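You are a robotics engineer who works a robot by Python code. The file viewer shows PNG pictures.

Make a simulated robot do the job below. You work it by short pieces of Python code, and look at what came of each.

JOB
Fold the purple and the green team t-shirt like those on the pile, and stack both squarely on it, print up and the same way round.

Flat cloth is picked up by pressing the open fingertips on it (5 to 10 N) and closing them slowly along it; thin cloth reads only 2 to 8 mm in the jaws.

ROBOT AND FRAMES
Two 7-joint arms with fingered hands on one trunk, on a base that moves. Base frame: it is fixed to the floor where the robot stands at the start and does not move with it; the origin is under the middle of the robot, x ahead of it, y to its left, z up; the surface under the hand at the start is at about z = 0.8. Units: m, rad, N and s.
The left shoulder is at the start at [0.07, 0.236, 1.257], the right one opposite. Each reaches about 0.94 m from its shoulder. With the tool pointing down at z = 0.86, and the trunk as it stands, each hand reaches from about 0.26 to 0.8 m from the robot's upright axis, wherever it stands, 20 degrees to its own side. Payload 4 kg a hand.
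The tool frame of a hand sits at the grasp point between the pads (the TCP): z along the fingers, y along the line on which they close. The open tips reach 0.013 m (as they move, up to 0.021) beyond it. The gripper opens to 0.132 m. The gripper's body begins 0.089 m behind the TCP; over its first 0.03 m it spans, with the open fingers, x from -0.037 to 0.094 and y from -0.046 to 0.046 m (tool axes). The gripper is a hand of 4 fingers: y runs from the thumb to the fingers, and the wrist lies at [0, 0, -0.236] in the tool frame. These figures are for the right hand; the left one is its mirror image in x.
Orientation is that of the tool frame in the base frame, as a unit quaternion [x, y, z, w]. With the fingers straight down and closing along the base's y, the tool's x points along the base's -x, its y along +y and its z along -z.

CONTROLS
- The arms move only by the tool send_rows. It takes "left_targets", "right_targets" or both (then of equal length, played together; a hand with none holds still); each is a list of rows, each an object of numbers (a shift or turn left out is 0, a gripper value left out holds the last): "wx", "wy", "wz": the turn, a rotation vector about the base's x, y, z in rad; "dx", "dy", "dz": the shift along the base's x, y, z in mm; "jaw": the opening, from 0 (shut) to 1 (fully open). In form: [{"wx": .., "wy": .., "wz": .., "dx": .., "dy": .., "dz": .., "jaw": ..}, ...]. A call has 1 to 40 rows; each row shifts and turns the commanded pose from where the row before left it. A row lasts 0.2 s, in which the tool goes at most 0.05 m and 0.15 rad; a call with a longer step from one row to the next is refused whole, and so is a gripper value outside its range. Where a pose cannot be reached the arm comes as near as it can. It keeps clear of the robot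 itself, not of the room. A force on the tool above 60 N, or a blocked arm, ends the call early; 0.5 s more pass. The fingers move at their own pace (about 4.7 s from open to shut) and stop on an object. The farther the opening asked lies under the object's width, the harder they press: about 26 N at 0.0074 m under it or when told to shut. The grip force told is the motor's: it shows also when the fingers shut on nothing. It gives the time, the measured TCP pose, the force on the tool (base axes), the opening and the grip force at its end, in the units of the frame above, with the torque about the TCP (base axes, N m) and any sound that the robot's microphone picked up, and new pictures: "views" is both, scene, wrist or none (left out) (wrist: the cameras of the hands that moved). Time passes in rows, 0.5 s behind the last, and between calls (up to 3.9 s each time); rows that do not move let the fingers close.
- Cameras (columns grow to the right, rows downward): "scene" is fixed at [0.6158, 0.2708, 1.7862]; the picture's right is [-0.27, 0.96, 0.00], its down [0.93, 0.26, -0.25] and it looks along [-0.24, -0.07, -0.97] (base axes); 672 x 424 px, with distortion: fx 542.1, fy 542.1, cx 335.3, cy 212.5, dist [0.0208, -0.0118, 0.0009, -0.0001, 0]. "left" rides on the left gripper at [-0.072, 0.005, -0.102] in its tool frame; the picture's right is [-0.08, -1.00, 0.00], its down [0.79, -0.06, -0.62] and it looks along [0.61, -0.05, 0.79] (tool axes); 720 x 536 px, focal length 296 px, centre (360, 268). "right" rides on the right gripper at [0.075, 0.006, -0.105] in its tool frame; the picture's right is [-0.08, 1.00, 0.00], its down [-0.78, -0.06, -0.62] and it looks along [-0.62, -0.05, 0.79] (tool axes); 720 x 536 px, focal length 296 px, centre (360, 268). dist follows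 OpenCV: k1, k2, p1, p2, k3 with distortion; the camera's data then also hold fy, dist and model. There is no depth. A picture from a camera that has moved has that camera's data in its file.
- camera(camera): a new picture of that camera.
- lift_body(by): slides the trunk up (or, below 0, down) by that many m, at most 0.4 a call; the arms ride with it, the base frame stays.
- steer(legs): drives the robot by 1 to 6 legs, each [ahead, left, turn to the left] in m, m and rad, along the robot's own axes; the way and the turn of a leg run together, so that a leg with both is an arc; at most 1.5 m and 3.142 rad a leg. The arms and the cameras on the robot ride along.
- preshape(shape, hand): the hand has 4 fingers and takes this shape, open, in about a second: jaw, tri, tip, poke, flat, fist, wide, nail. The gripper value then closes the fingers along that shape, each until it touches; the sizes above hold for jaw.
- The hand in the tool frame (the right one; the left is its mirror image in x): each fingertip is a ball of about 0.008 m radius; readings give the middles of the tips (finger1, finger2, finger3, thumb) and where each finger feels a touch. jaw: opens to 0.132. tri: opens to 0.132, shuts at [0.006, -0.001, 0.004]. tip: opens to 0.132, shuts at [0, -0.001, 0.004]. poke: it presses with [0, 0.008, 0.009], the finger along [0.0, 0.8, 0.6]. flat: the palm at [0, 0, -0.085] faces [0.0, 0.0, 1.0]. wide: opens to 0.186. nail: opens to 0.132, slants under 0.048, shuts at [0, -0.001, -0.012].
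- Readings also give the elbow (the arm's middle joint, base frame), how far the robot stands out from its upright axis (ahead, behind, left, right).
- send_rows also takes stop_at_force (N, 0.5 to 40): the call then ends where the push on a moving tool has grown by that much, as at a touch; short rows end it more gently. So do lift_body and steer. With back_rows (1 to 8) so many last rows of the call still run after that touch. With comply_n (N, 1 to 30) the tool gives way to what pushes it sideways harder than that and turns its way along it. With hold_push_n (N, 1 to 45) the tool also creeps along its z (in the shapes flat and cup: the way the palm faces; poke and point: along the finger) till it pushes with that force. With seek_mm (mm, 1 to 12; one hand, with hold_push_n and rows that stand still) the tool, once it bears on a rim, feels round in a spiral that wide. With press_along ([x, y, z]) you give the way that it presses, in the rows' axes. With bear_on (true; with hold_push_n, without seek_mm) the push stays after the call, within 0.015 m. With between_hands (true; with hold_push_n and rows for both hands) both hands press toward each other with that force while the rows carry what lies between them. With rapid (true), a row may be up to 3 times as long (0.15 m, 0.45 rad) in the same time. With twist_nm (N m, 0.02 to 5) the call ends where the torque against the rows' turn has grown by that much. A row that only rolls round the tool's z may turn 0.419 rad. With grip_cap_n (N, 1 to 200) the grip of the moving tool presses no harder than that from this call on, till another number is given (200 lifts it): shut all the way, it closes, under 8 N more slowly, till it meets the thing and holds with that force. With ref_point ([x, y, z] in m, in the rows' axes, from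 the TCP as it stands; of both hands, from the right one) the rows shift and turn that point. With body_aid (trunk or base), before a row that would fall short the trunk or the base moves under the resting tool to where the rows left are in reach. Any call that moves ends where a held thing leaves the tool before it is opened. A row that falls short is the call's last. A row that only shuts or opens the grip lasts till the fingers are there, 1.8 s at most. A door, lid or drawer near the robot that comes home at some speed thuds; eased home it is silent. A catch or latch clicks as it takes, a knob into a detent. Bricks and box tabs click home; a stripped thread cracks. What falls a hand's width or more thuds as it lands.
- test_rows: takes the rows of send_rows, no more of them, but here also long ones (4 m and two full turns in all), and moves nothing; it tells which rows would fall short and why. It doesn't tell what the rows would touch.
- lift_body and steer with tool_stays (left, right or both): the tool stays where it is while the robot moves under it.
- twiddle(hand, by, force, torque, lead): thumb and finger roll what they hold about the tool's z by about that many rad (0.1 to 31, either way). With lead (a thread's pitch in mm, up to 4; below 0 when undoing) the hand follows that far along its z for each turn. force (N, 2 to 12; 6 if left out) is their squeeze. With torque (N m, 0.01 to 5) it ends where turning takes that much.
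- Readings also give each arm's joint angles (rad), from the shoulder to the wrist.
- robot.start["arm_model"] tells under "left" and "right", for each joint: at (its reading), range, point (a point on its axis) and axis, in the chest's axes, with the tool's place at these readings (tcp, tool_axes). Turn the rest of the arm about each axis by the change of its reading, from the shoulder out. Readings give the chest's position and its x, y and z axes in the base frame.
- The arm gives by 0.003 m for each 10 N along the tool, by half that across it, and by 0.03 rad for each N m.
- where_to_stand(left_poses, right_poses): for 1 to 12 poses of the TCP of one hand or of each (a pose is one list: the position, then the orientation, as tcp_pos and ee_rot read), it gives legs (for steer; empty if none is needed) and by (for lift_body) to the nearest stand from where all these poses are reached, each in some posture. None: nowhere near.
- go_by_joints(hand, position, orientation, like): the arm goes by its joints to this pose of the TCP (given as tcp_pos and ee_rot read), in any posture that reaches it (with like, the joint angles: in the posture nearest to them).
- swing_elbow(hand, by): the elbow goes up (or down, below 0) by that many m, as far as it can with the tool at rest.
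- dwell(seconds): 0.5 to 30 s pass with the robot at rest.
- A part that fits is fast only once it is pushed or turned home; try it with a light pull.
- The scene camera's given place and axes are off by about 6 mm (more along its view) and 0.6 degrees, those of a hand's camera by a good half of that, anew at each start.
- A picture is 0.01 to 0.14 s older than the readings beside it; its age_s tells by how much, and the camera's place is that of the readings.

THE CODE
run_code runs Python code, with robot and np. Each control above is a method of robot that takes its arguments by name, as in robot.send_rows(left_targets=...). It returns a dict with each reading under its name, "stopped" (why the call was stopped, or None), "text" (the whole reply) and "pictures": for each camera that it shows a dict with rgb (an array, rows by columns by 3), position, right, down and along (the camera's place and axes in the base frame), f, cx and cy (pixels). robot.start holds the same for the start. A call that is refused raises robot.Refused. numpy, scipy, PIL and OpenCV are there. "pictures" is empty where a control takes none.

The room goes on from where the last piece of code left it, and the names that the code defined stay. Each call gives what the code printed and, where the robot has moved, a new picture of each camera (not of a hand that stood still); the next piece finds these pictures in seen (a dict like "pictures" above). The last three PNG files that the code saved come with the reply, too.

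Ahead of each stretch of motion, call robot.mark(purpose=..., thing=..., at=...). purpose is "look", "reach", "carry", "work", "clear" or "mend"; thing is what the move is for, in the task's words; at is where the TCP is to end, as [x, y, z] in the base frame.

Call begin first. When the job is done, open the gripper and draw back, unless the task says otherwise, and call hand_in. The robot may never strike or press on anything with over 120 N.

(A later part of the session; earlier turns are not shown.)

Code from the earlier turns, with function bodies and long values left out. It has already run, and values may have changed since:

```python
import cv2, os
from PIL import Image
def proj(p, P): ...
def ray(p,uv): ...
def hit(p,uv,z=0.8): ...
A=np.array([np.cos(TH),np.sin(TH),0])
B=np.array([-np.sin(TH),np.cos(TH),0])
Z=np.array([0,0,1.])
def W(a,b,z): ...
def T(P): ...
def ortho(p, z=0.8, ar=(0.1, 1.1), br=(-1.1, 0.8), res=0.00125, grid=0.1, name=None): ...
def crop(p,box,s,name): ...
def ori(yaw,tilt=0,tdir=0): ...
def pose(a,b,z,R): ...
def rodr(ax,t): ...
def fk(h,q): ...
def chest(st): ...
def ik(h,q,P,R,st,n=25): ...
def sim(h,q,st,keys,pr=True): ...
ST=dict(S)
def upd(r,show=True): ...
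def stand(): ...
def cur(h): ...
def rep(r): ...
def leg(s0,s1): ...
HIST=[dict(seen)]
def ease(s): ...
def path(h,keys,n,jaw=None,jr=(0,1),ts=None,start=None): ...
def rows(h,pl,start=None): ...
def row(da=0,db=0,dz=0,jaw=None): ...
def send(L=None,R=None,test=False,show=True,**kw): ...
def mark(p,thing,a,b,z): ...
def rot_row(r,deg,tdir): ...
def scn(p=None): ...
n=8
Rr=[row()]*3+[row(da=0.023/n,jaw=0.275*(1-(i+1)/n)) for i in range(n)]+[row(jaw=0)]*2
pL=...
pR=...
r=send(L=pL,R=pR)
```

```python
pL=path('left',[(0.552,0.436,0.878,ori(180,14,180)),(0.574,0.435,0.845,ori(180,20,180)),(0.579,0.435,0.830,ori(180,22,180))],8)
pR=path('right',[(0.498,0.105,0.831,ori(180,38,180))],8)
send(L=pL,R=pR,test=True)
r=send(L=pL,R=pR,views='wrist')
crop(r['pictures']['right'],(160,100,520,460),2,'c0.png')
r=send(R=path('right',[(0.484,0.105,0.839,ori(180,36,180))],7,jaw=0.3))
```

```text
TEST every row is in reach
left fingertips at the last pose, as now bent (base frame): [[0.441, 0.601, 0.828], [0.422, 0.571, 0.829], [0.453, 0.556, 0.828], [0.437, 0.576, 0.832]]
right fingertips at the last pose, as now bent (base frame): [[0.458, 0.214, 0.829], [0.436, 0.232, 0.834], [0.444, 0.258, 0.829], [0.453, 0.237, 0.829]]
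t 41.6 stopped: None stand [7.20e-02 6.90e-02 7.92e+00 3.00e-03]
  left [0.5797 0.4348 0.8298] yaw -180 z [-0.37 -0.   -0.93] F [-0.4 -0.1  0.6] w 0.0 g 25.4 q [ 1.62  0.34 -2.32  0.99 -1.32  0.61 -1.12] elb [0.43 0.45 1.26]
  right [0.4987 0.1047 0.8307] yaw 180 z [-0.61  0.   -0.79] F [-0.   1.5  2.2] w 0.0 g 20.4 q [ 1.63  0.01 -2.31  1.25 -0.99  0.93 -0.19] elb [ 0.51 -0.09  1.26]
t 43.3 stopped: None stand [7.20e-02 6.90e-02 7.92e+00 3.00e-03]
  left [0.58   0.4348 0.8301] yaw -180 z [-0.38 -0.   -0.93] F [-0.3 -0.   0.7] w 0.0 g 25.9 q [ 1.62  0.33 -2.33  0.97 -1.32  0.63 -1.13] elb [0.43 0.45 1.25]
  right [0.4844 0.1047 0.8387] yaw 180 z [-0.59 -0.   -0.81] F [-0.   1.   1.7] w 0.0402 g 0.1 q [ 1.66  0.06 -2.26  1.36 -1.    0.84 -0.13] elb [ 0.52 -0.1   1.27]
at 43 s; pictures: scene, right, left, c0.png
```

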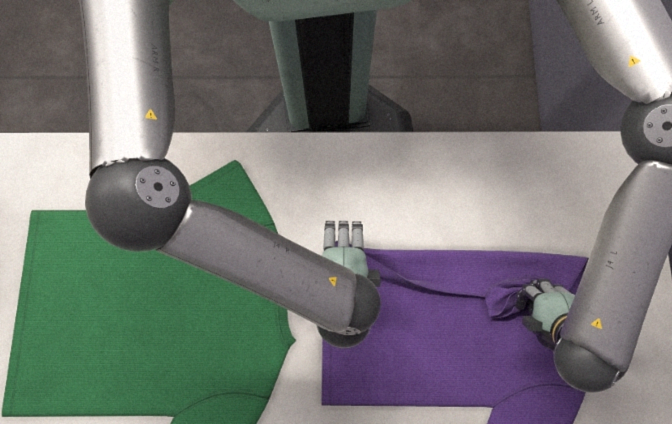

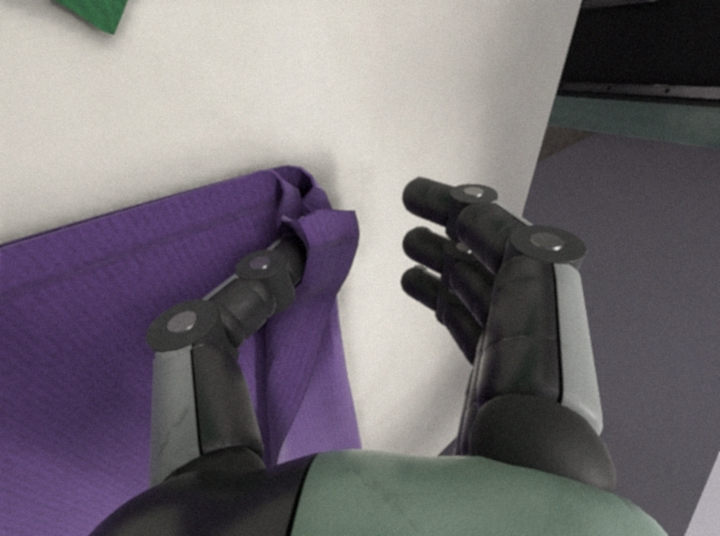

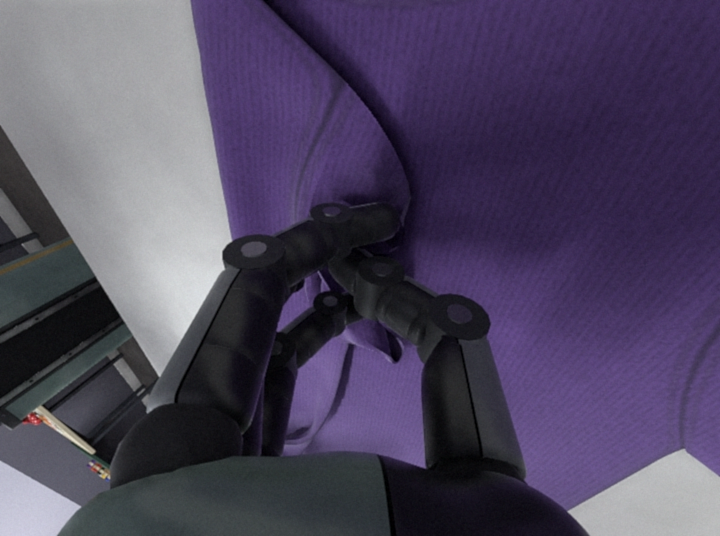

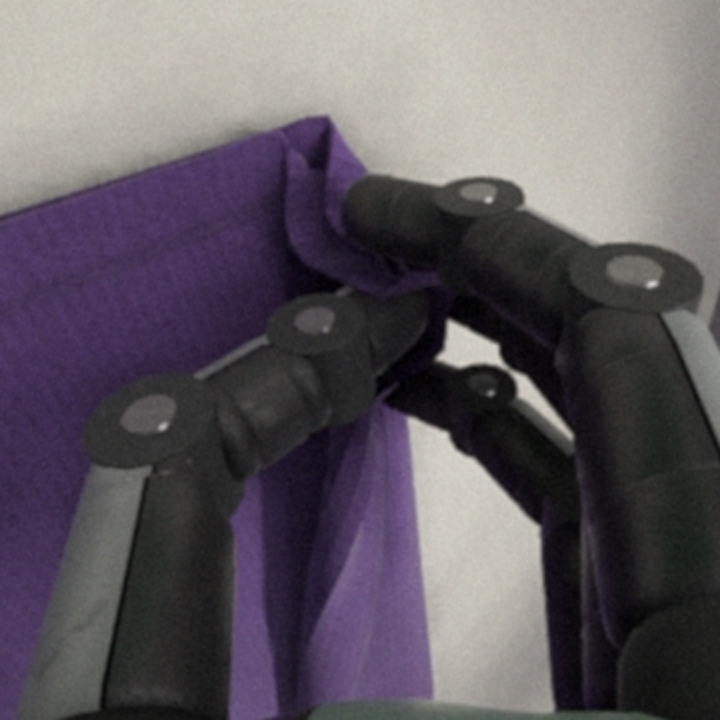

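```python
HIST.append(dict(seen))
crop(seen['left'],(230,280,450,480),4,'c1.png')
ortho(scn(),z=0.802,ar=(0.35,0.8),br=(0.0,0.65),res=0.0005,grid=0.05,name='c2.png')
def side(p,b,ar,zr,res=0.0002,name=None,grid=0.01):
    aa=np.arange(ar[0],ar[1],res); zz=np.arange(zr[1],zr[0],-res)
    G=aa[None,:,None]*A+zz[:,None,None]*Z+b*B
    uv=proj(p,G).astype(np.float32); im=np.ascontiguousarray(cv2.remap(p['rgb'],uv[...,0],uv[...,1],cv2.INTER_CUBIC))
    im=(255*(im/255.)**0.7).astype(np.uint8); ov=im.copy()
    for a in np.arange(ar[0],ar[1],grid):
        c=int(round((a-ar[0])/res)); cv2.line(ov,(c,0),(c,im.shape[0]),(255,0,0),1); cv2.putText(im,f'{a:.2f}',(c+2,12),0,0.4,(0,0,255),1)
    for z in np.arange(zr[0],zr[1],grid):
        r_=int(round((zr[1]-z)/res)); cv2.line(ov,(0,r_),(im.shape[1],r_),(255,0,0),1); cv2.putText(im,f'{z:.2f}',(2,r_-2),0,0.4,(0,0,255),1)
    im=cv2.addWeighted(ov,0.25,im,0.75,0)
    if name: Image.fromarray(im).save(name)
side(seen['right'],0.073,(0.42,0.60),(0.78,0.90),name='c3.png')
```

```text
at 43 s; pictures: c1.png, c2.png, c3.png
```

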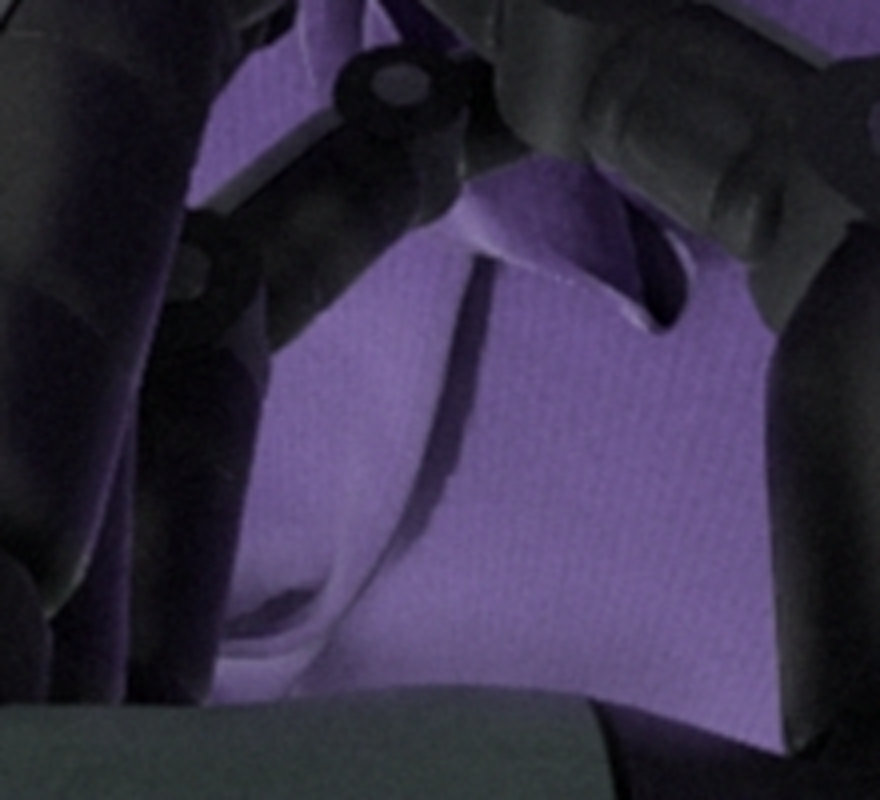

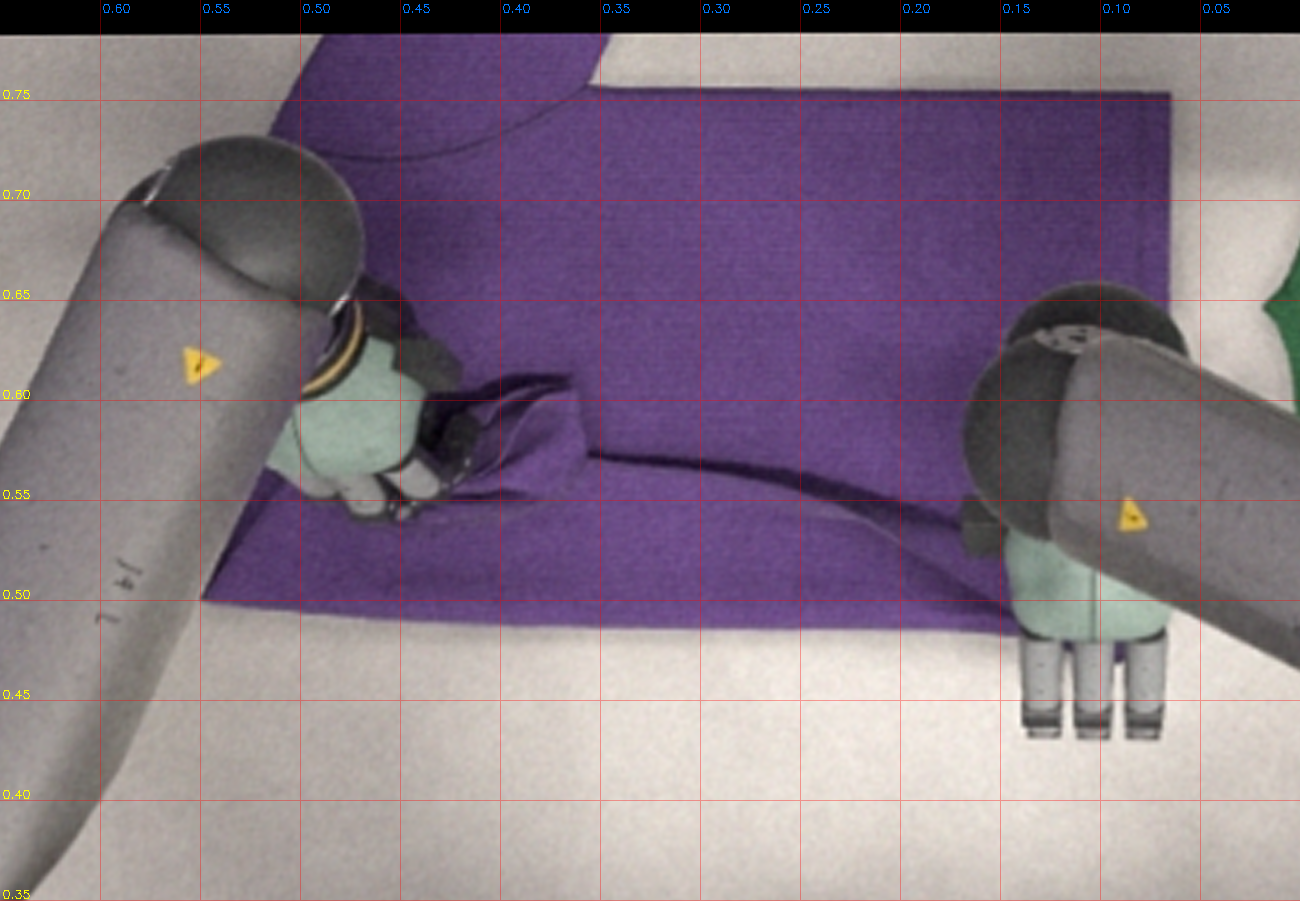

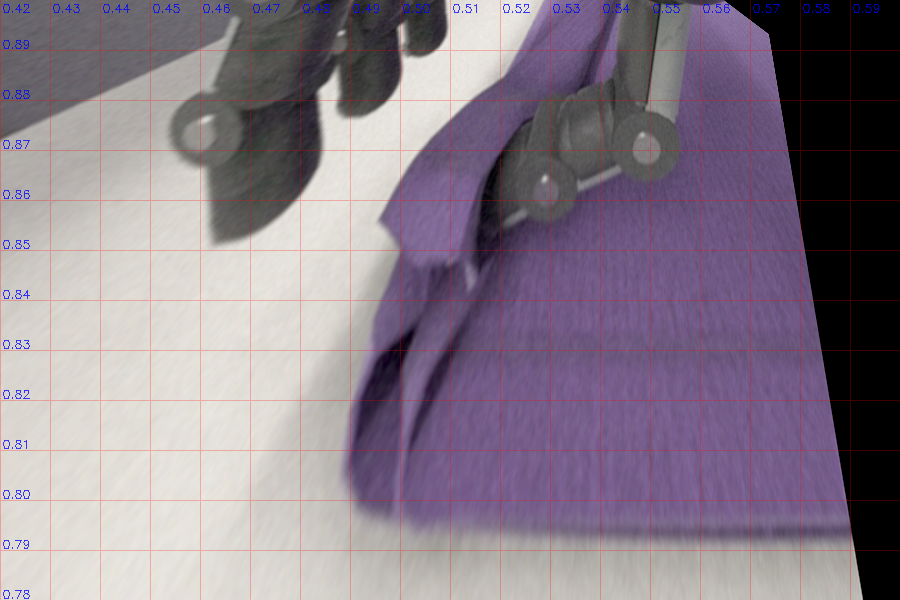

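```python
pL=path('left',[(0.566,0.433,0.834,ori(180,24,180)),(0.554,0.431,0.830,ori(180,28,180))],10)
pR=path('right',[(0.52,0.103,0.838,ori(180,25,180)),(0.555,0.102,0.832,ori(180,11,180)),(0.588,0.102,0.831,ori(180,3,180))],10)
r=send(L=pL,R=pR,views='both')
ortho(scn(r['pictures']['scene']),z=0.802,ar=(0.35,0.8),br=(0.0,0.65),res=0.0005,grid=0.05,name='c2.png')
```

```text
t 46.4 stopped: None stand [7.20e-02 6.90e-02 7.92e+00 3.00e-03]
  left [0.5535 0.4316 0.8296] yaw 180 z [-0.47 -0.   -0.88] F [-0.2  0.1  0.6] w 0.0 g 26.0 q [ 1.6   0.29 -2.37  0.95 -1.4   0.7  -1.18] elb [0.43 0.44 1.25]
  right [0.5886 0.102  0.831 ] yaw -180 z [-0.05 -0.   -1.  ] F [-0.2  0.2  0. ] w 0.0402 g 0.1 q [ 1.74  0.13 -2.21  1.54 -0.96  0.23 -0.02] elb [ 0.52 -0.13  1.3 ]
at 46 s; pictures: scene, right, left, c2.png
```

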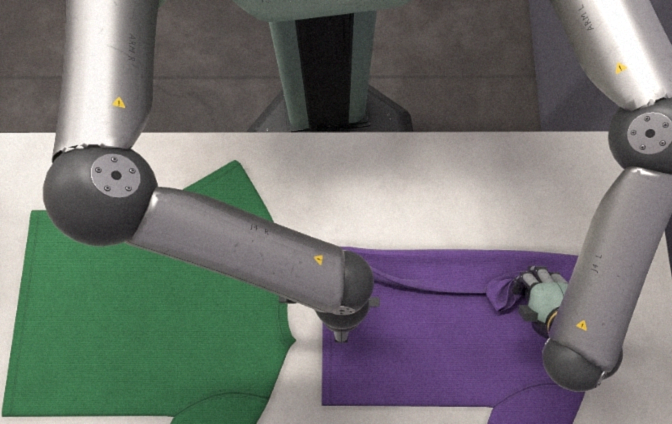

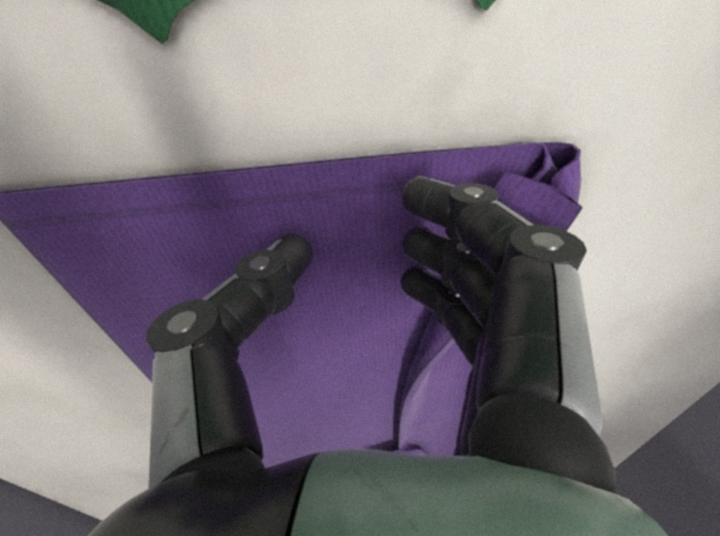

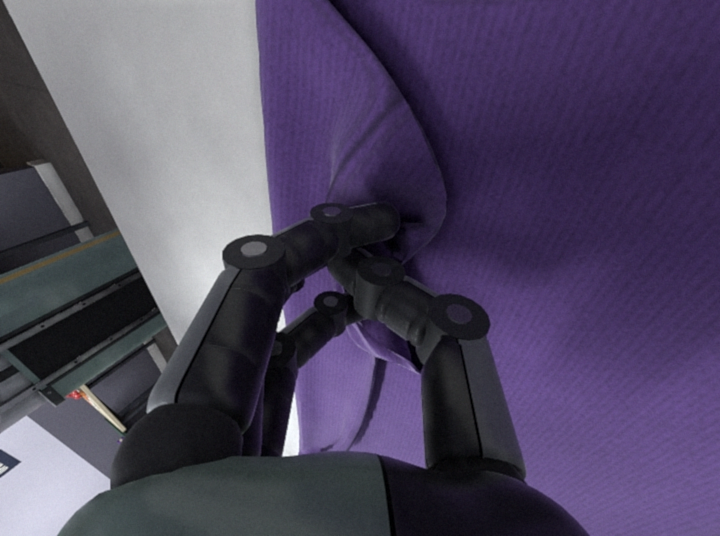

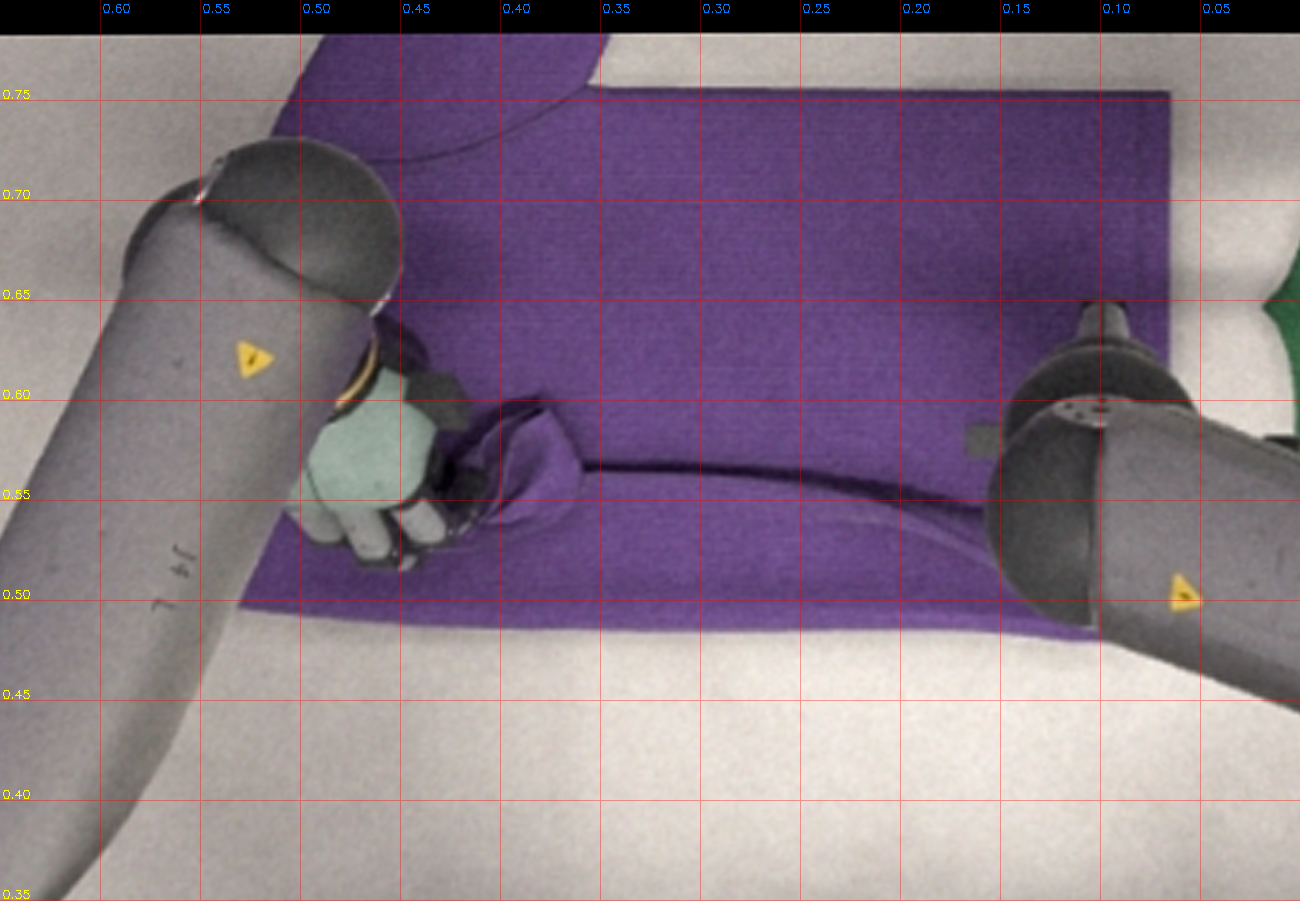

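```python
HIST.append(dict(seen))
side(seen['right'],0.070,(0.44,0.60),(0.78,0.88),res=0.00015,name='c3.png')
def cropg(p,box,s,name,g=0.7):
    x0,y0,x1,y1=box
    im=cv2.resize(p['rgb'][y0:y1,x0:x1],None,fx=s,fy=s,interpolation=cv2.INTER_CUBIC)
    Image.fromarray((255*(im/255.)**g).astype(np.uint8)).save(name)
cropg(seen['right'],(360,120,620,470),3,'c1.png')
def tri(p1,uv1,p2,uv2):
    d1=ray(p1,uv1); d2=ray(p2,uv2); t=np.linalg.lstsq(np.stack([d1,-d2],1),p2['position']-p1['position'],rcond=None)[0]
    X1=p1['position']+t[0]*d1; X2=p2['position']+t[1]*d2
    return T((X1+X2)/2).round(4),round(float(np.linalg.norm(X1-X2)),4)
print([T(hit(seen['right'],uv,0.802)).round(4) for uv in [(2,191),(250,166),(500,146),(578,146)]])
```

```text
[array([0.7457, 0.0703, 0.802 ]), array([0.6334, 0.0692, 0.802 ]), array([0.5219, 0.0704, 0.802 ]), array([0.486 , 0.0735, 0.802 ])]
at 46 s; pictures: c3.png, c1.png
```

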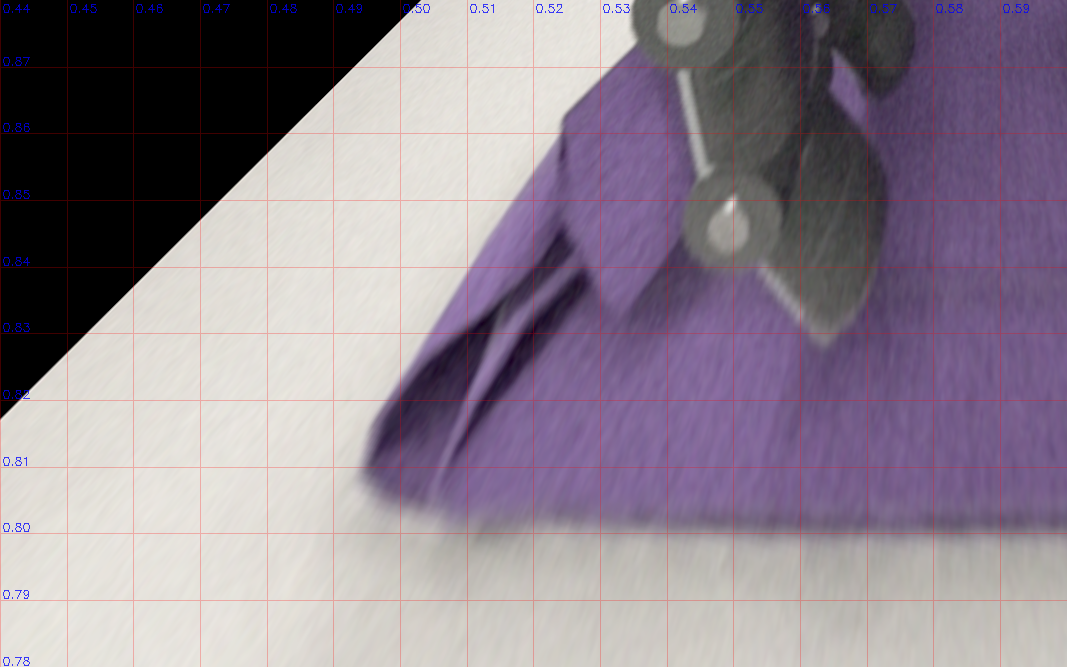

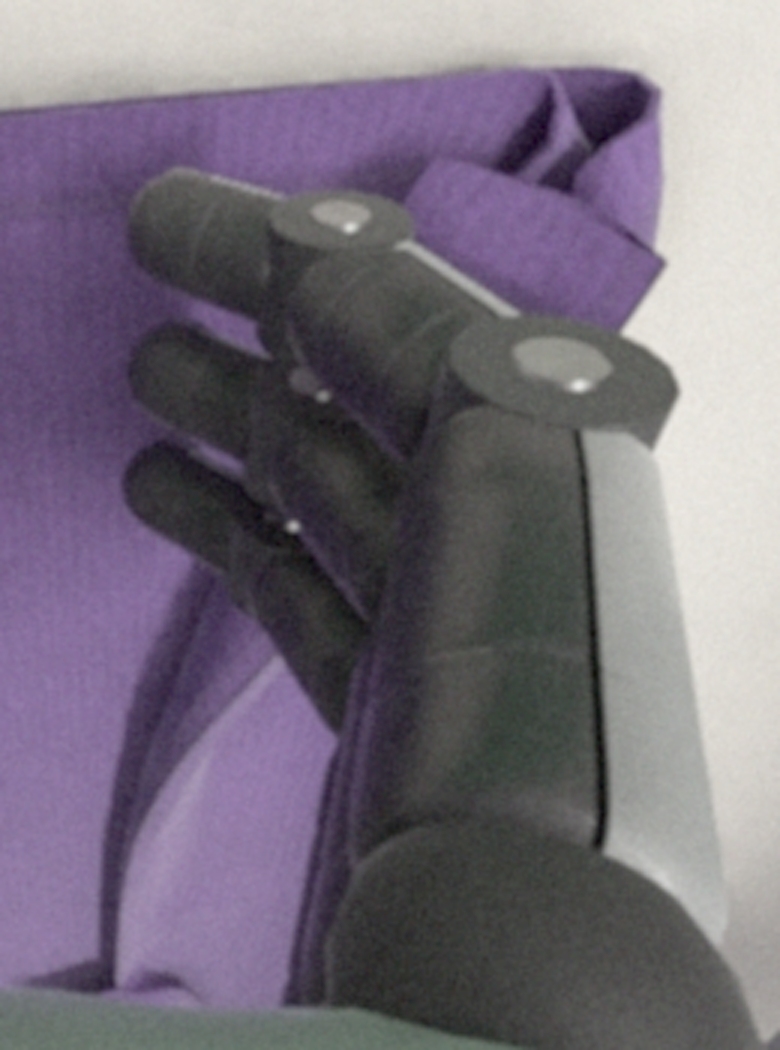

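```python
mark('work','purple t-shirt, smoothing the near flap',0.623,0.104,0.823)
p1=path('left',[(0.583,0.435,0.829,ori(180,16,180))],6)
pL=p1+path('left',[(0.586,0.433,0.825,ori(180,3,180))],9,jaw=0.42,start=p1[-1][:2])
pR=path('right',[(0.585,0.103,0.868,ori(180,2,180)),(0.545,0.104,0.880),(0.517,0.104,0.860),(0.517,0.104,0.823)],15,jaw=0.6)
r=send(L=pL,R=pR,views='both')
cropg(r['pictures']['left'],(200,130,520,420),3,'c1.png')
cropg(r['pictures']['right'],(240,100,560,400),3,'c2.png')
```

```text
t 49.9 stopped: None stand [7.20e-02 6.90e-02 7.92e+00 3.00e-03]
  left [0.5849 0.4334 0.8257] yaw -180 z [-0.05 -0.   -1.  ] F [-0.5  0.4  1. ] w 0.0558 g 0.1 q [ 1.69  0.65 -2.17  1.49 -1.09  0.16 -0.87] elb [0.37 0.54 1.28]
  right [0.5164 0.1047 0.8228] yaw 180 z [-0.03 -0.   -1.  ] F [-0.  -0.1  0.4] w 0.0776 g 0.2 q [ 1.72  0.15 -2.17  1.78 -0.98  0.06  0.16] elb [ 0.52 -0.13  1.29]
at 50 s; pictures: scene, right, left, c1.png, c2.png
```

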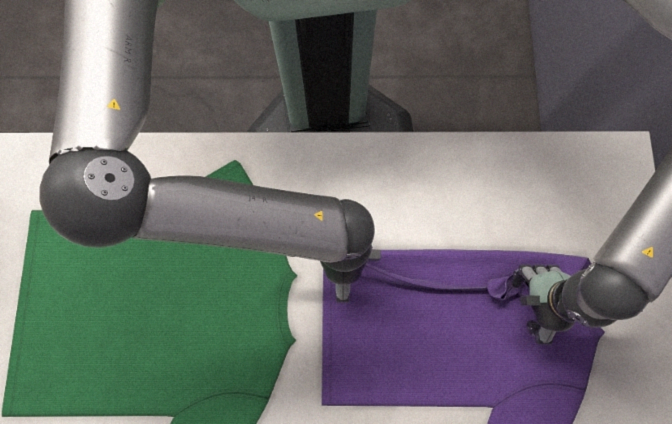

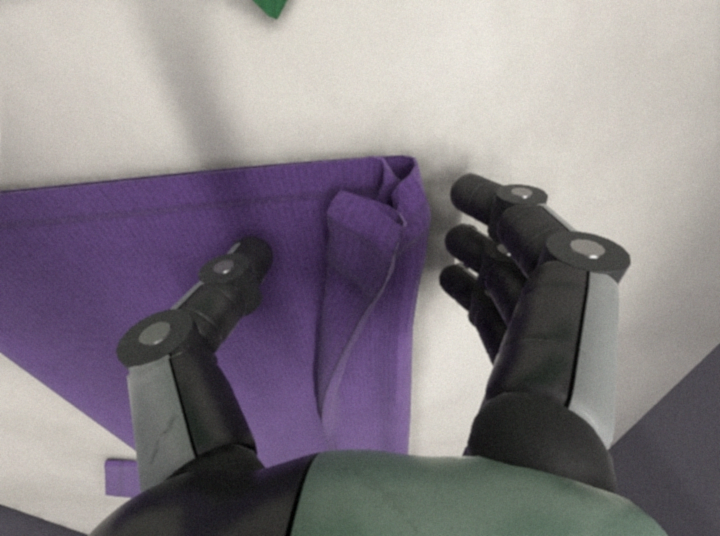

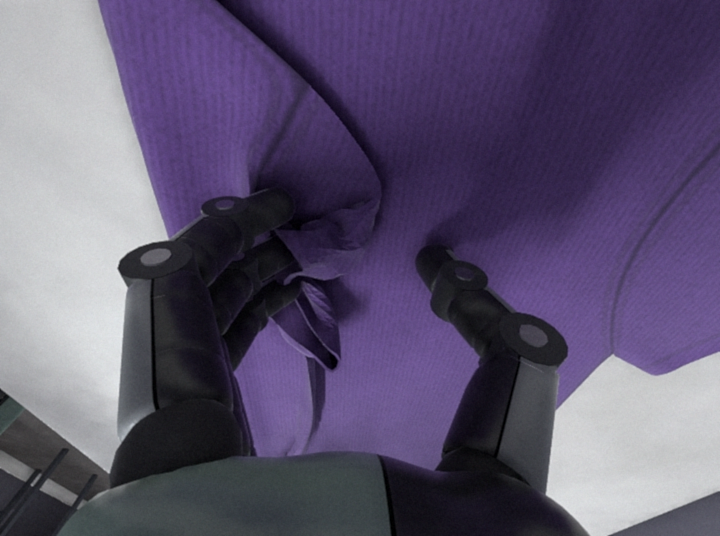

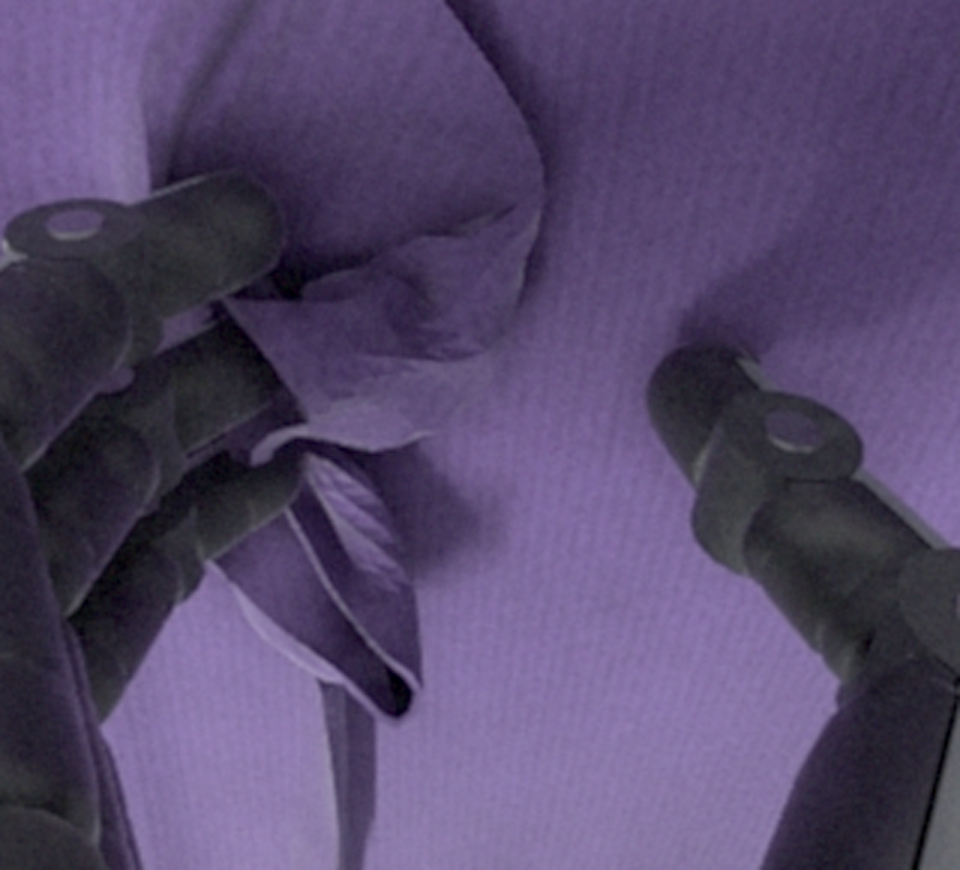

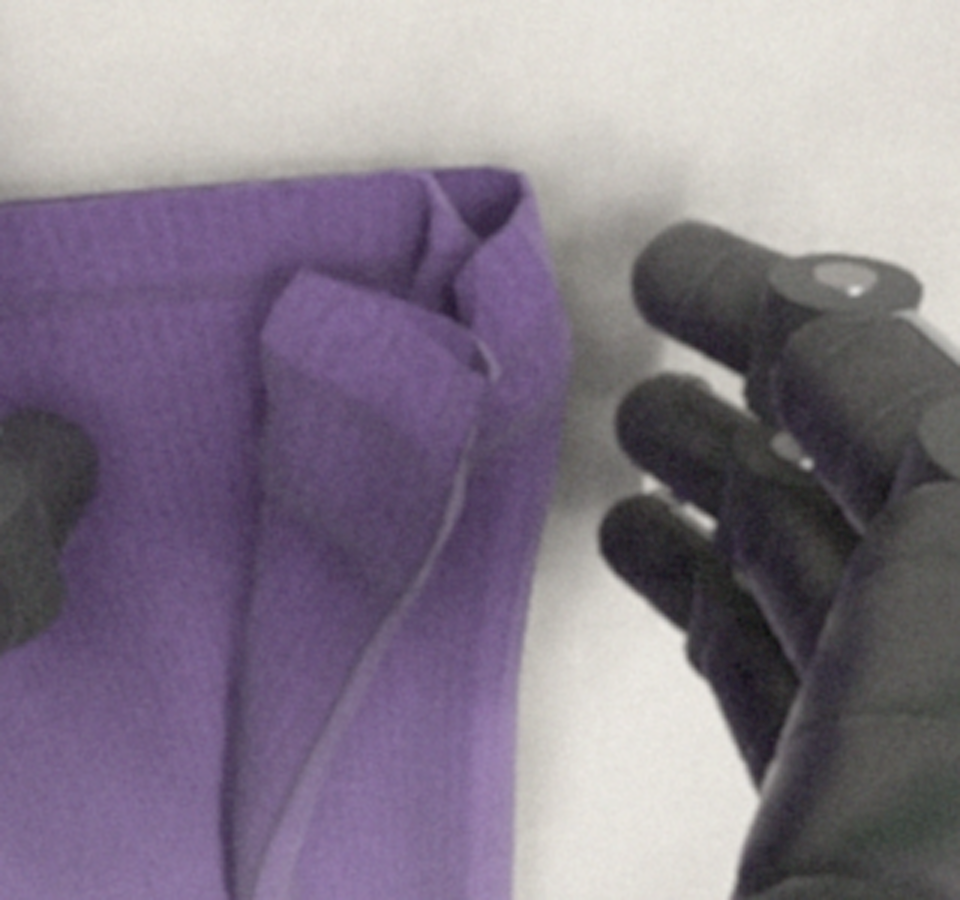

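```python
pL=path('left',[(0.62,0.432,0.824),(0.69,0.430,0.824),(0.705,0.430,0.835)],14)
pR=path('right',[(0.533,0.104,0.829),(0.555,0.104,0.824),(0.625,0.102,0.823),(0.640,0.102,0.835)],14)
send(L=pL,R=pR,test=True)
r=send(L=pL,R=pR,views='both')
ortho(scn(r['pictures']['scene']),z=0.802,ar=(0.35,0.8),br=(0.0,0.65),res=0.0005,grid=0.05,name='c2.png')
```

```text
TEST every row is in reach
left fingertips at the last pose, as now bent (base frame): [[0.521, 0.618, 0.831], [0.527, 0.595, 0.831], [0.535, 0.574, 0.831], [0.598, 0.615, 0.829]]
right fingertips at the last pose, as now bent (base frame): [[0.549, 0.237, 0.832], [0.543, 0.259, 0.832], [0.536, 0.281, 0.832], [0.635, 0.285, 0.83]]
t 53.2 stopped: None stand [7.20e-02 6.90e-02 7.92e+00 1.00e-03]
  left [0.7063 0.4294 0.834 ] yaw -180 z [-0.05  0.01 -1.  ] F [-0.6 -0.   0.1] w 0.0556 g 0.1 q [ 1.59  0.25 -2.27  0.74 -1.13  0.52 -1.12] elb [0.44 0.42 1.24]
  right [0.6404 0.1011 0.835 ] yaw 180 z [-0.04  0.   -1.  ] F [ 0.1 -0.   0. ] w 0.078 g 0.0 q [ 1.71  0.11 -2.19  1.35 -1.01  0.29 -0.16] elb [ 0.52 -0.12  1.29]
at 53 s; pictures: scene, right, left, c2.png
```

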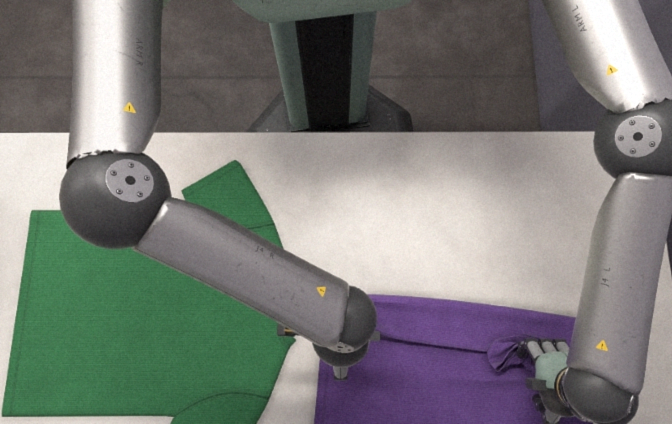

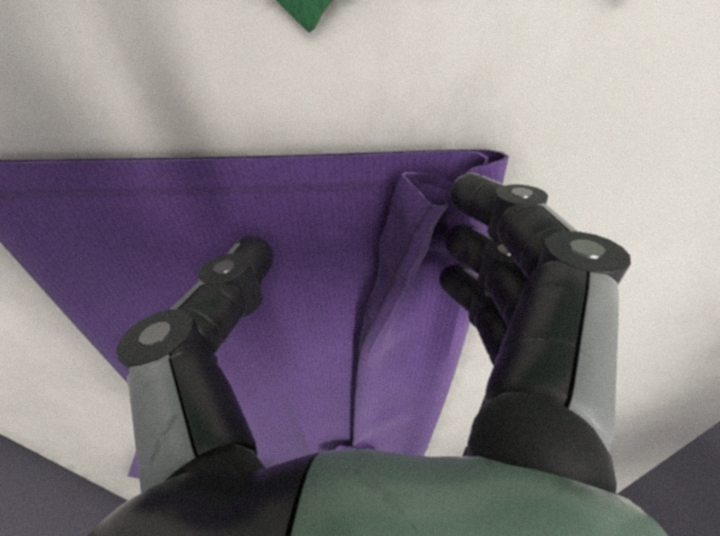

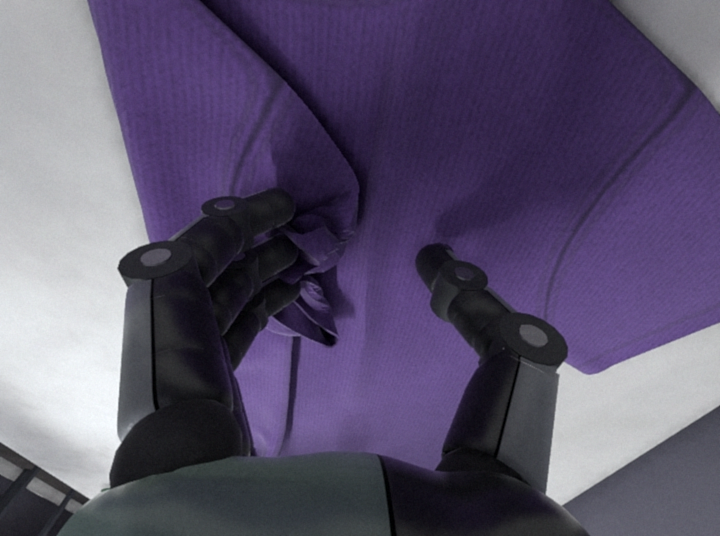

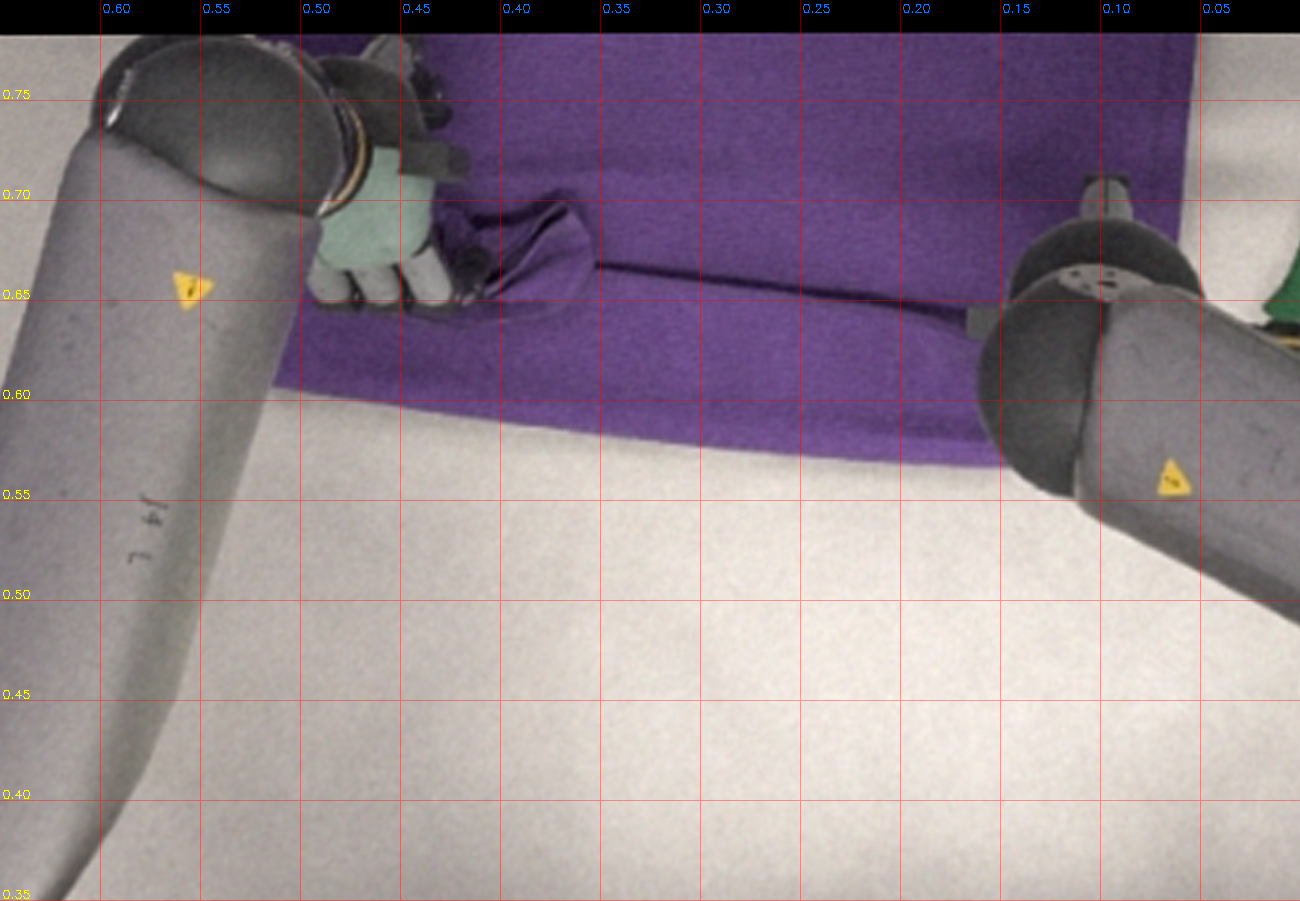

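```python
HIST.append(dict(seen))
cropg(seen['left'],(200,130,480,400),4,'c1.png')
cropg(seen['right'],(300,120,560,400),4,'c2.png')
for z in (0.805,0.815,0.83,0.84):
    print(z,'R',[T(hit(seen['right'],uv,z)).round(3)[:2] for uv in [(400,175),(445,205),(505,155),(355,370)]],'L',[T(hit(seen['left'],uv,z)).round(3)[:2] for uv in [(358,205),(340,265),(305,275),(335,345),(285,228)]])
```

```text
0.805 R [array([0.619, 0.08 ]), array([0.596, 0.097]), array([0.571, 0.075]), array([0.654, 0.234])] L [array([0.703, 0.439]), array([0.696, 0.402]), array([0.676, 0.393]), array([0.695, 0.331]), array([0.667, 0.423])]
0.815 R [array([0.62 , 0.076]), array([0.599, 0.092]), array([0.576, 0.071]), array([0.653, 0.219])] L [array([0.703, 0.444]), array([0.697, 0.41 ]), array([0.678, 0.401]), array([0.696, 0.344]), array([0.67 , 0.429])]
0.83 R [array([0.622, 0.07 ]), array([0.604, 0.084]), array([0.583, 0.066]), array([0.651, 0.196])] L [array([0.704, 0.451]), array([0.698, 0.421]), array([0.682, 0.413]), array([0.697, 0.364]), array([0.674, 0.438])]
0.84 R [array([0.623, 0.066]), array([0.607, 0.079]), array([0.588, 0.063]), array([0.65 , 0.181])] L [array([0.704, 0.456]), array([0.699, 0.429]), array([0.684, 0.422]), array([0.698, 0.377]), array([0.677, 0.444])]
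at 53 s; pictures: c1.png, c2.png
```

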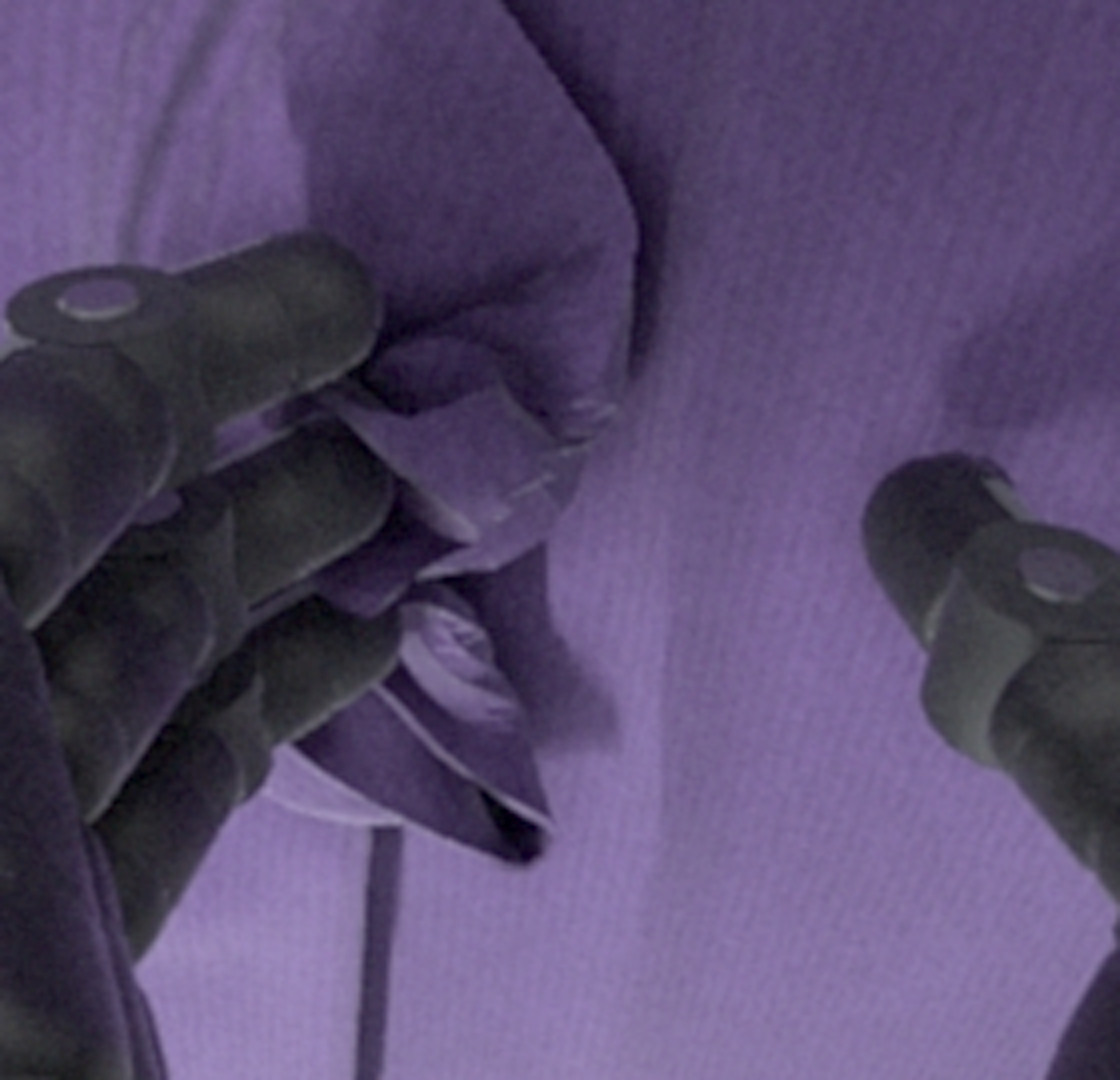

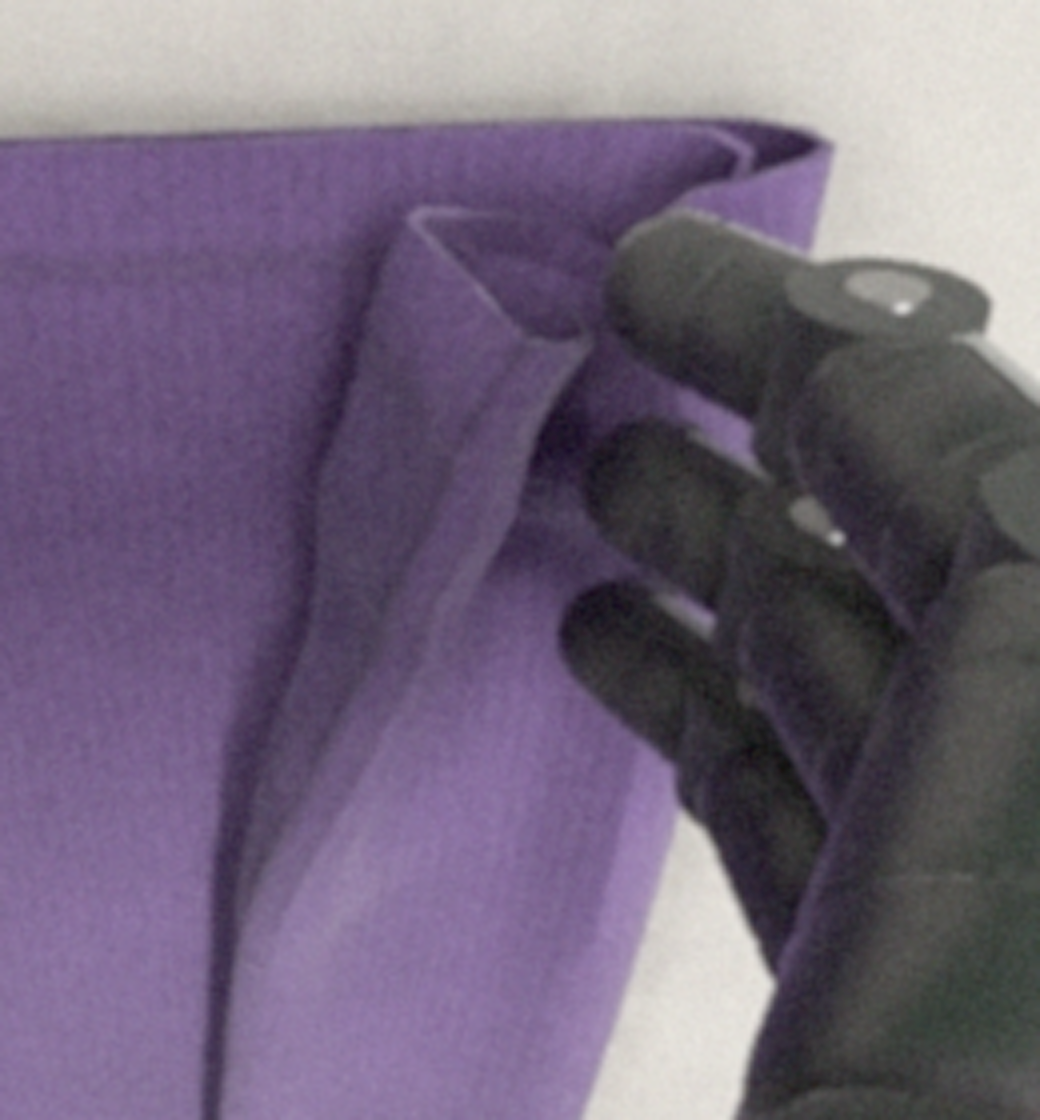

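```python
mark('mend','purple t-shirt, drawing it back',0.485,0.433,0.82)
r=send(L=path('left',[(0.706,0.4294,0.823)],3),R=path('right',[(0.640,0.101,0.822)],3))
sL=cur('left'); sR=cur('right')
zL=sL[0][2]; zR=sR[0][2]
pL=rows('left',path('left',[(0.485,0.433,zL,ori(185,3,185))],14)); pR=rows('right',path('right',[(0.450,0.100,zR,ori(185,2,185))],14))
r=send(L=[row()]*3+pL,R=[row()]*3+pR,hold_push_n=3,views='both')
ortho(scn(r['pictures']['scene']),z=0.802,ar=(0.3,0.8),br=(0.0,0.65),res=0.0005,grid=0.05,name='c2.png')
```

```text
t 54.3 stopped: None stand [7.20e-02 6.90e-02 7.92e+00 1.00e-03]
  left [0.7055 0.4292 0.8234] yaw 180 z [-0.05  0.   -1.  ] F [-0.1  0.1  1.6] w 0.0556 g 0.0 q [ 1.57  0.24 -2.28  0.72 -1.11  0.53 -1.12] elb [0.44 0.42 1.24]
  right [0.6396 0.1013 0.8222] yaw 180 z [-0.03  0.   -1.  ] F [0.1 0.1 0.2] w 0.078 g 0.0 q [ 1.68  0.1  -2.2   1.33 -1.    0.28 -0.17] elb [ 0.52 -0.12  1.28]
t 58.2 stopped: None stand [7.20e-02 6.90e-02 7.92e+00 1.00e-03]
  left [0.4835 0.4341 0.8226] yaw -175 z [-0.05 -0.01 -1.  ] F [0.4 0.2 0.7] w 0.0556 g 0.1 q [ 1.67  0.91 -2.11  1.87 -1.14 -0.03 -0.69] elb [0.31 0.6  1.26]
  right [0.4495 0.1002 0.8169] yaw -175 z [-0.04 -0.   -1.  ] F [ 0.6 -0.3  2.5] w 0.0792 g 0.0 q [ 1.66  0.17 -2.09  1.96 -1.06 -0.07  0.22] elb [ 0.52 -0.14  1.27]
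at 58 s; pictures: scene, right, left, c2.png
```

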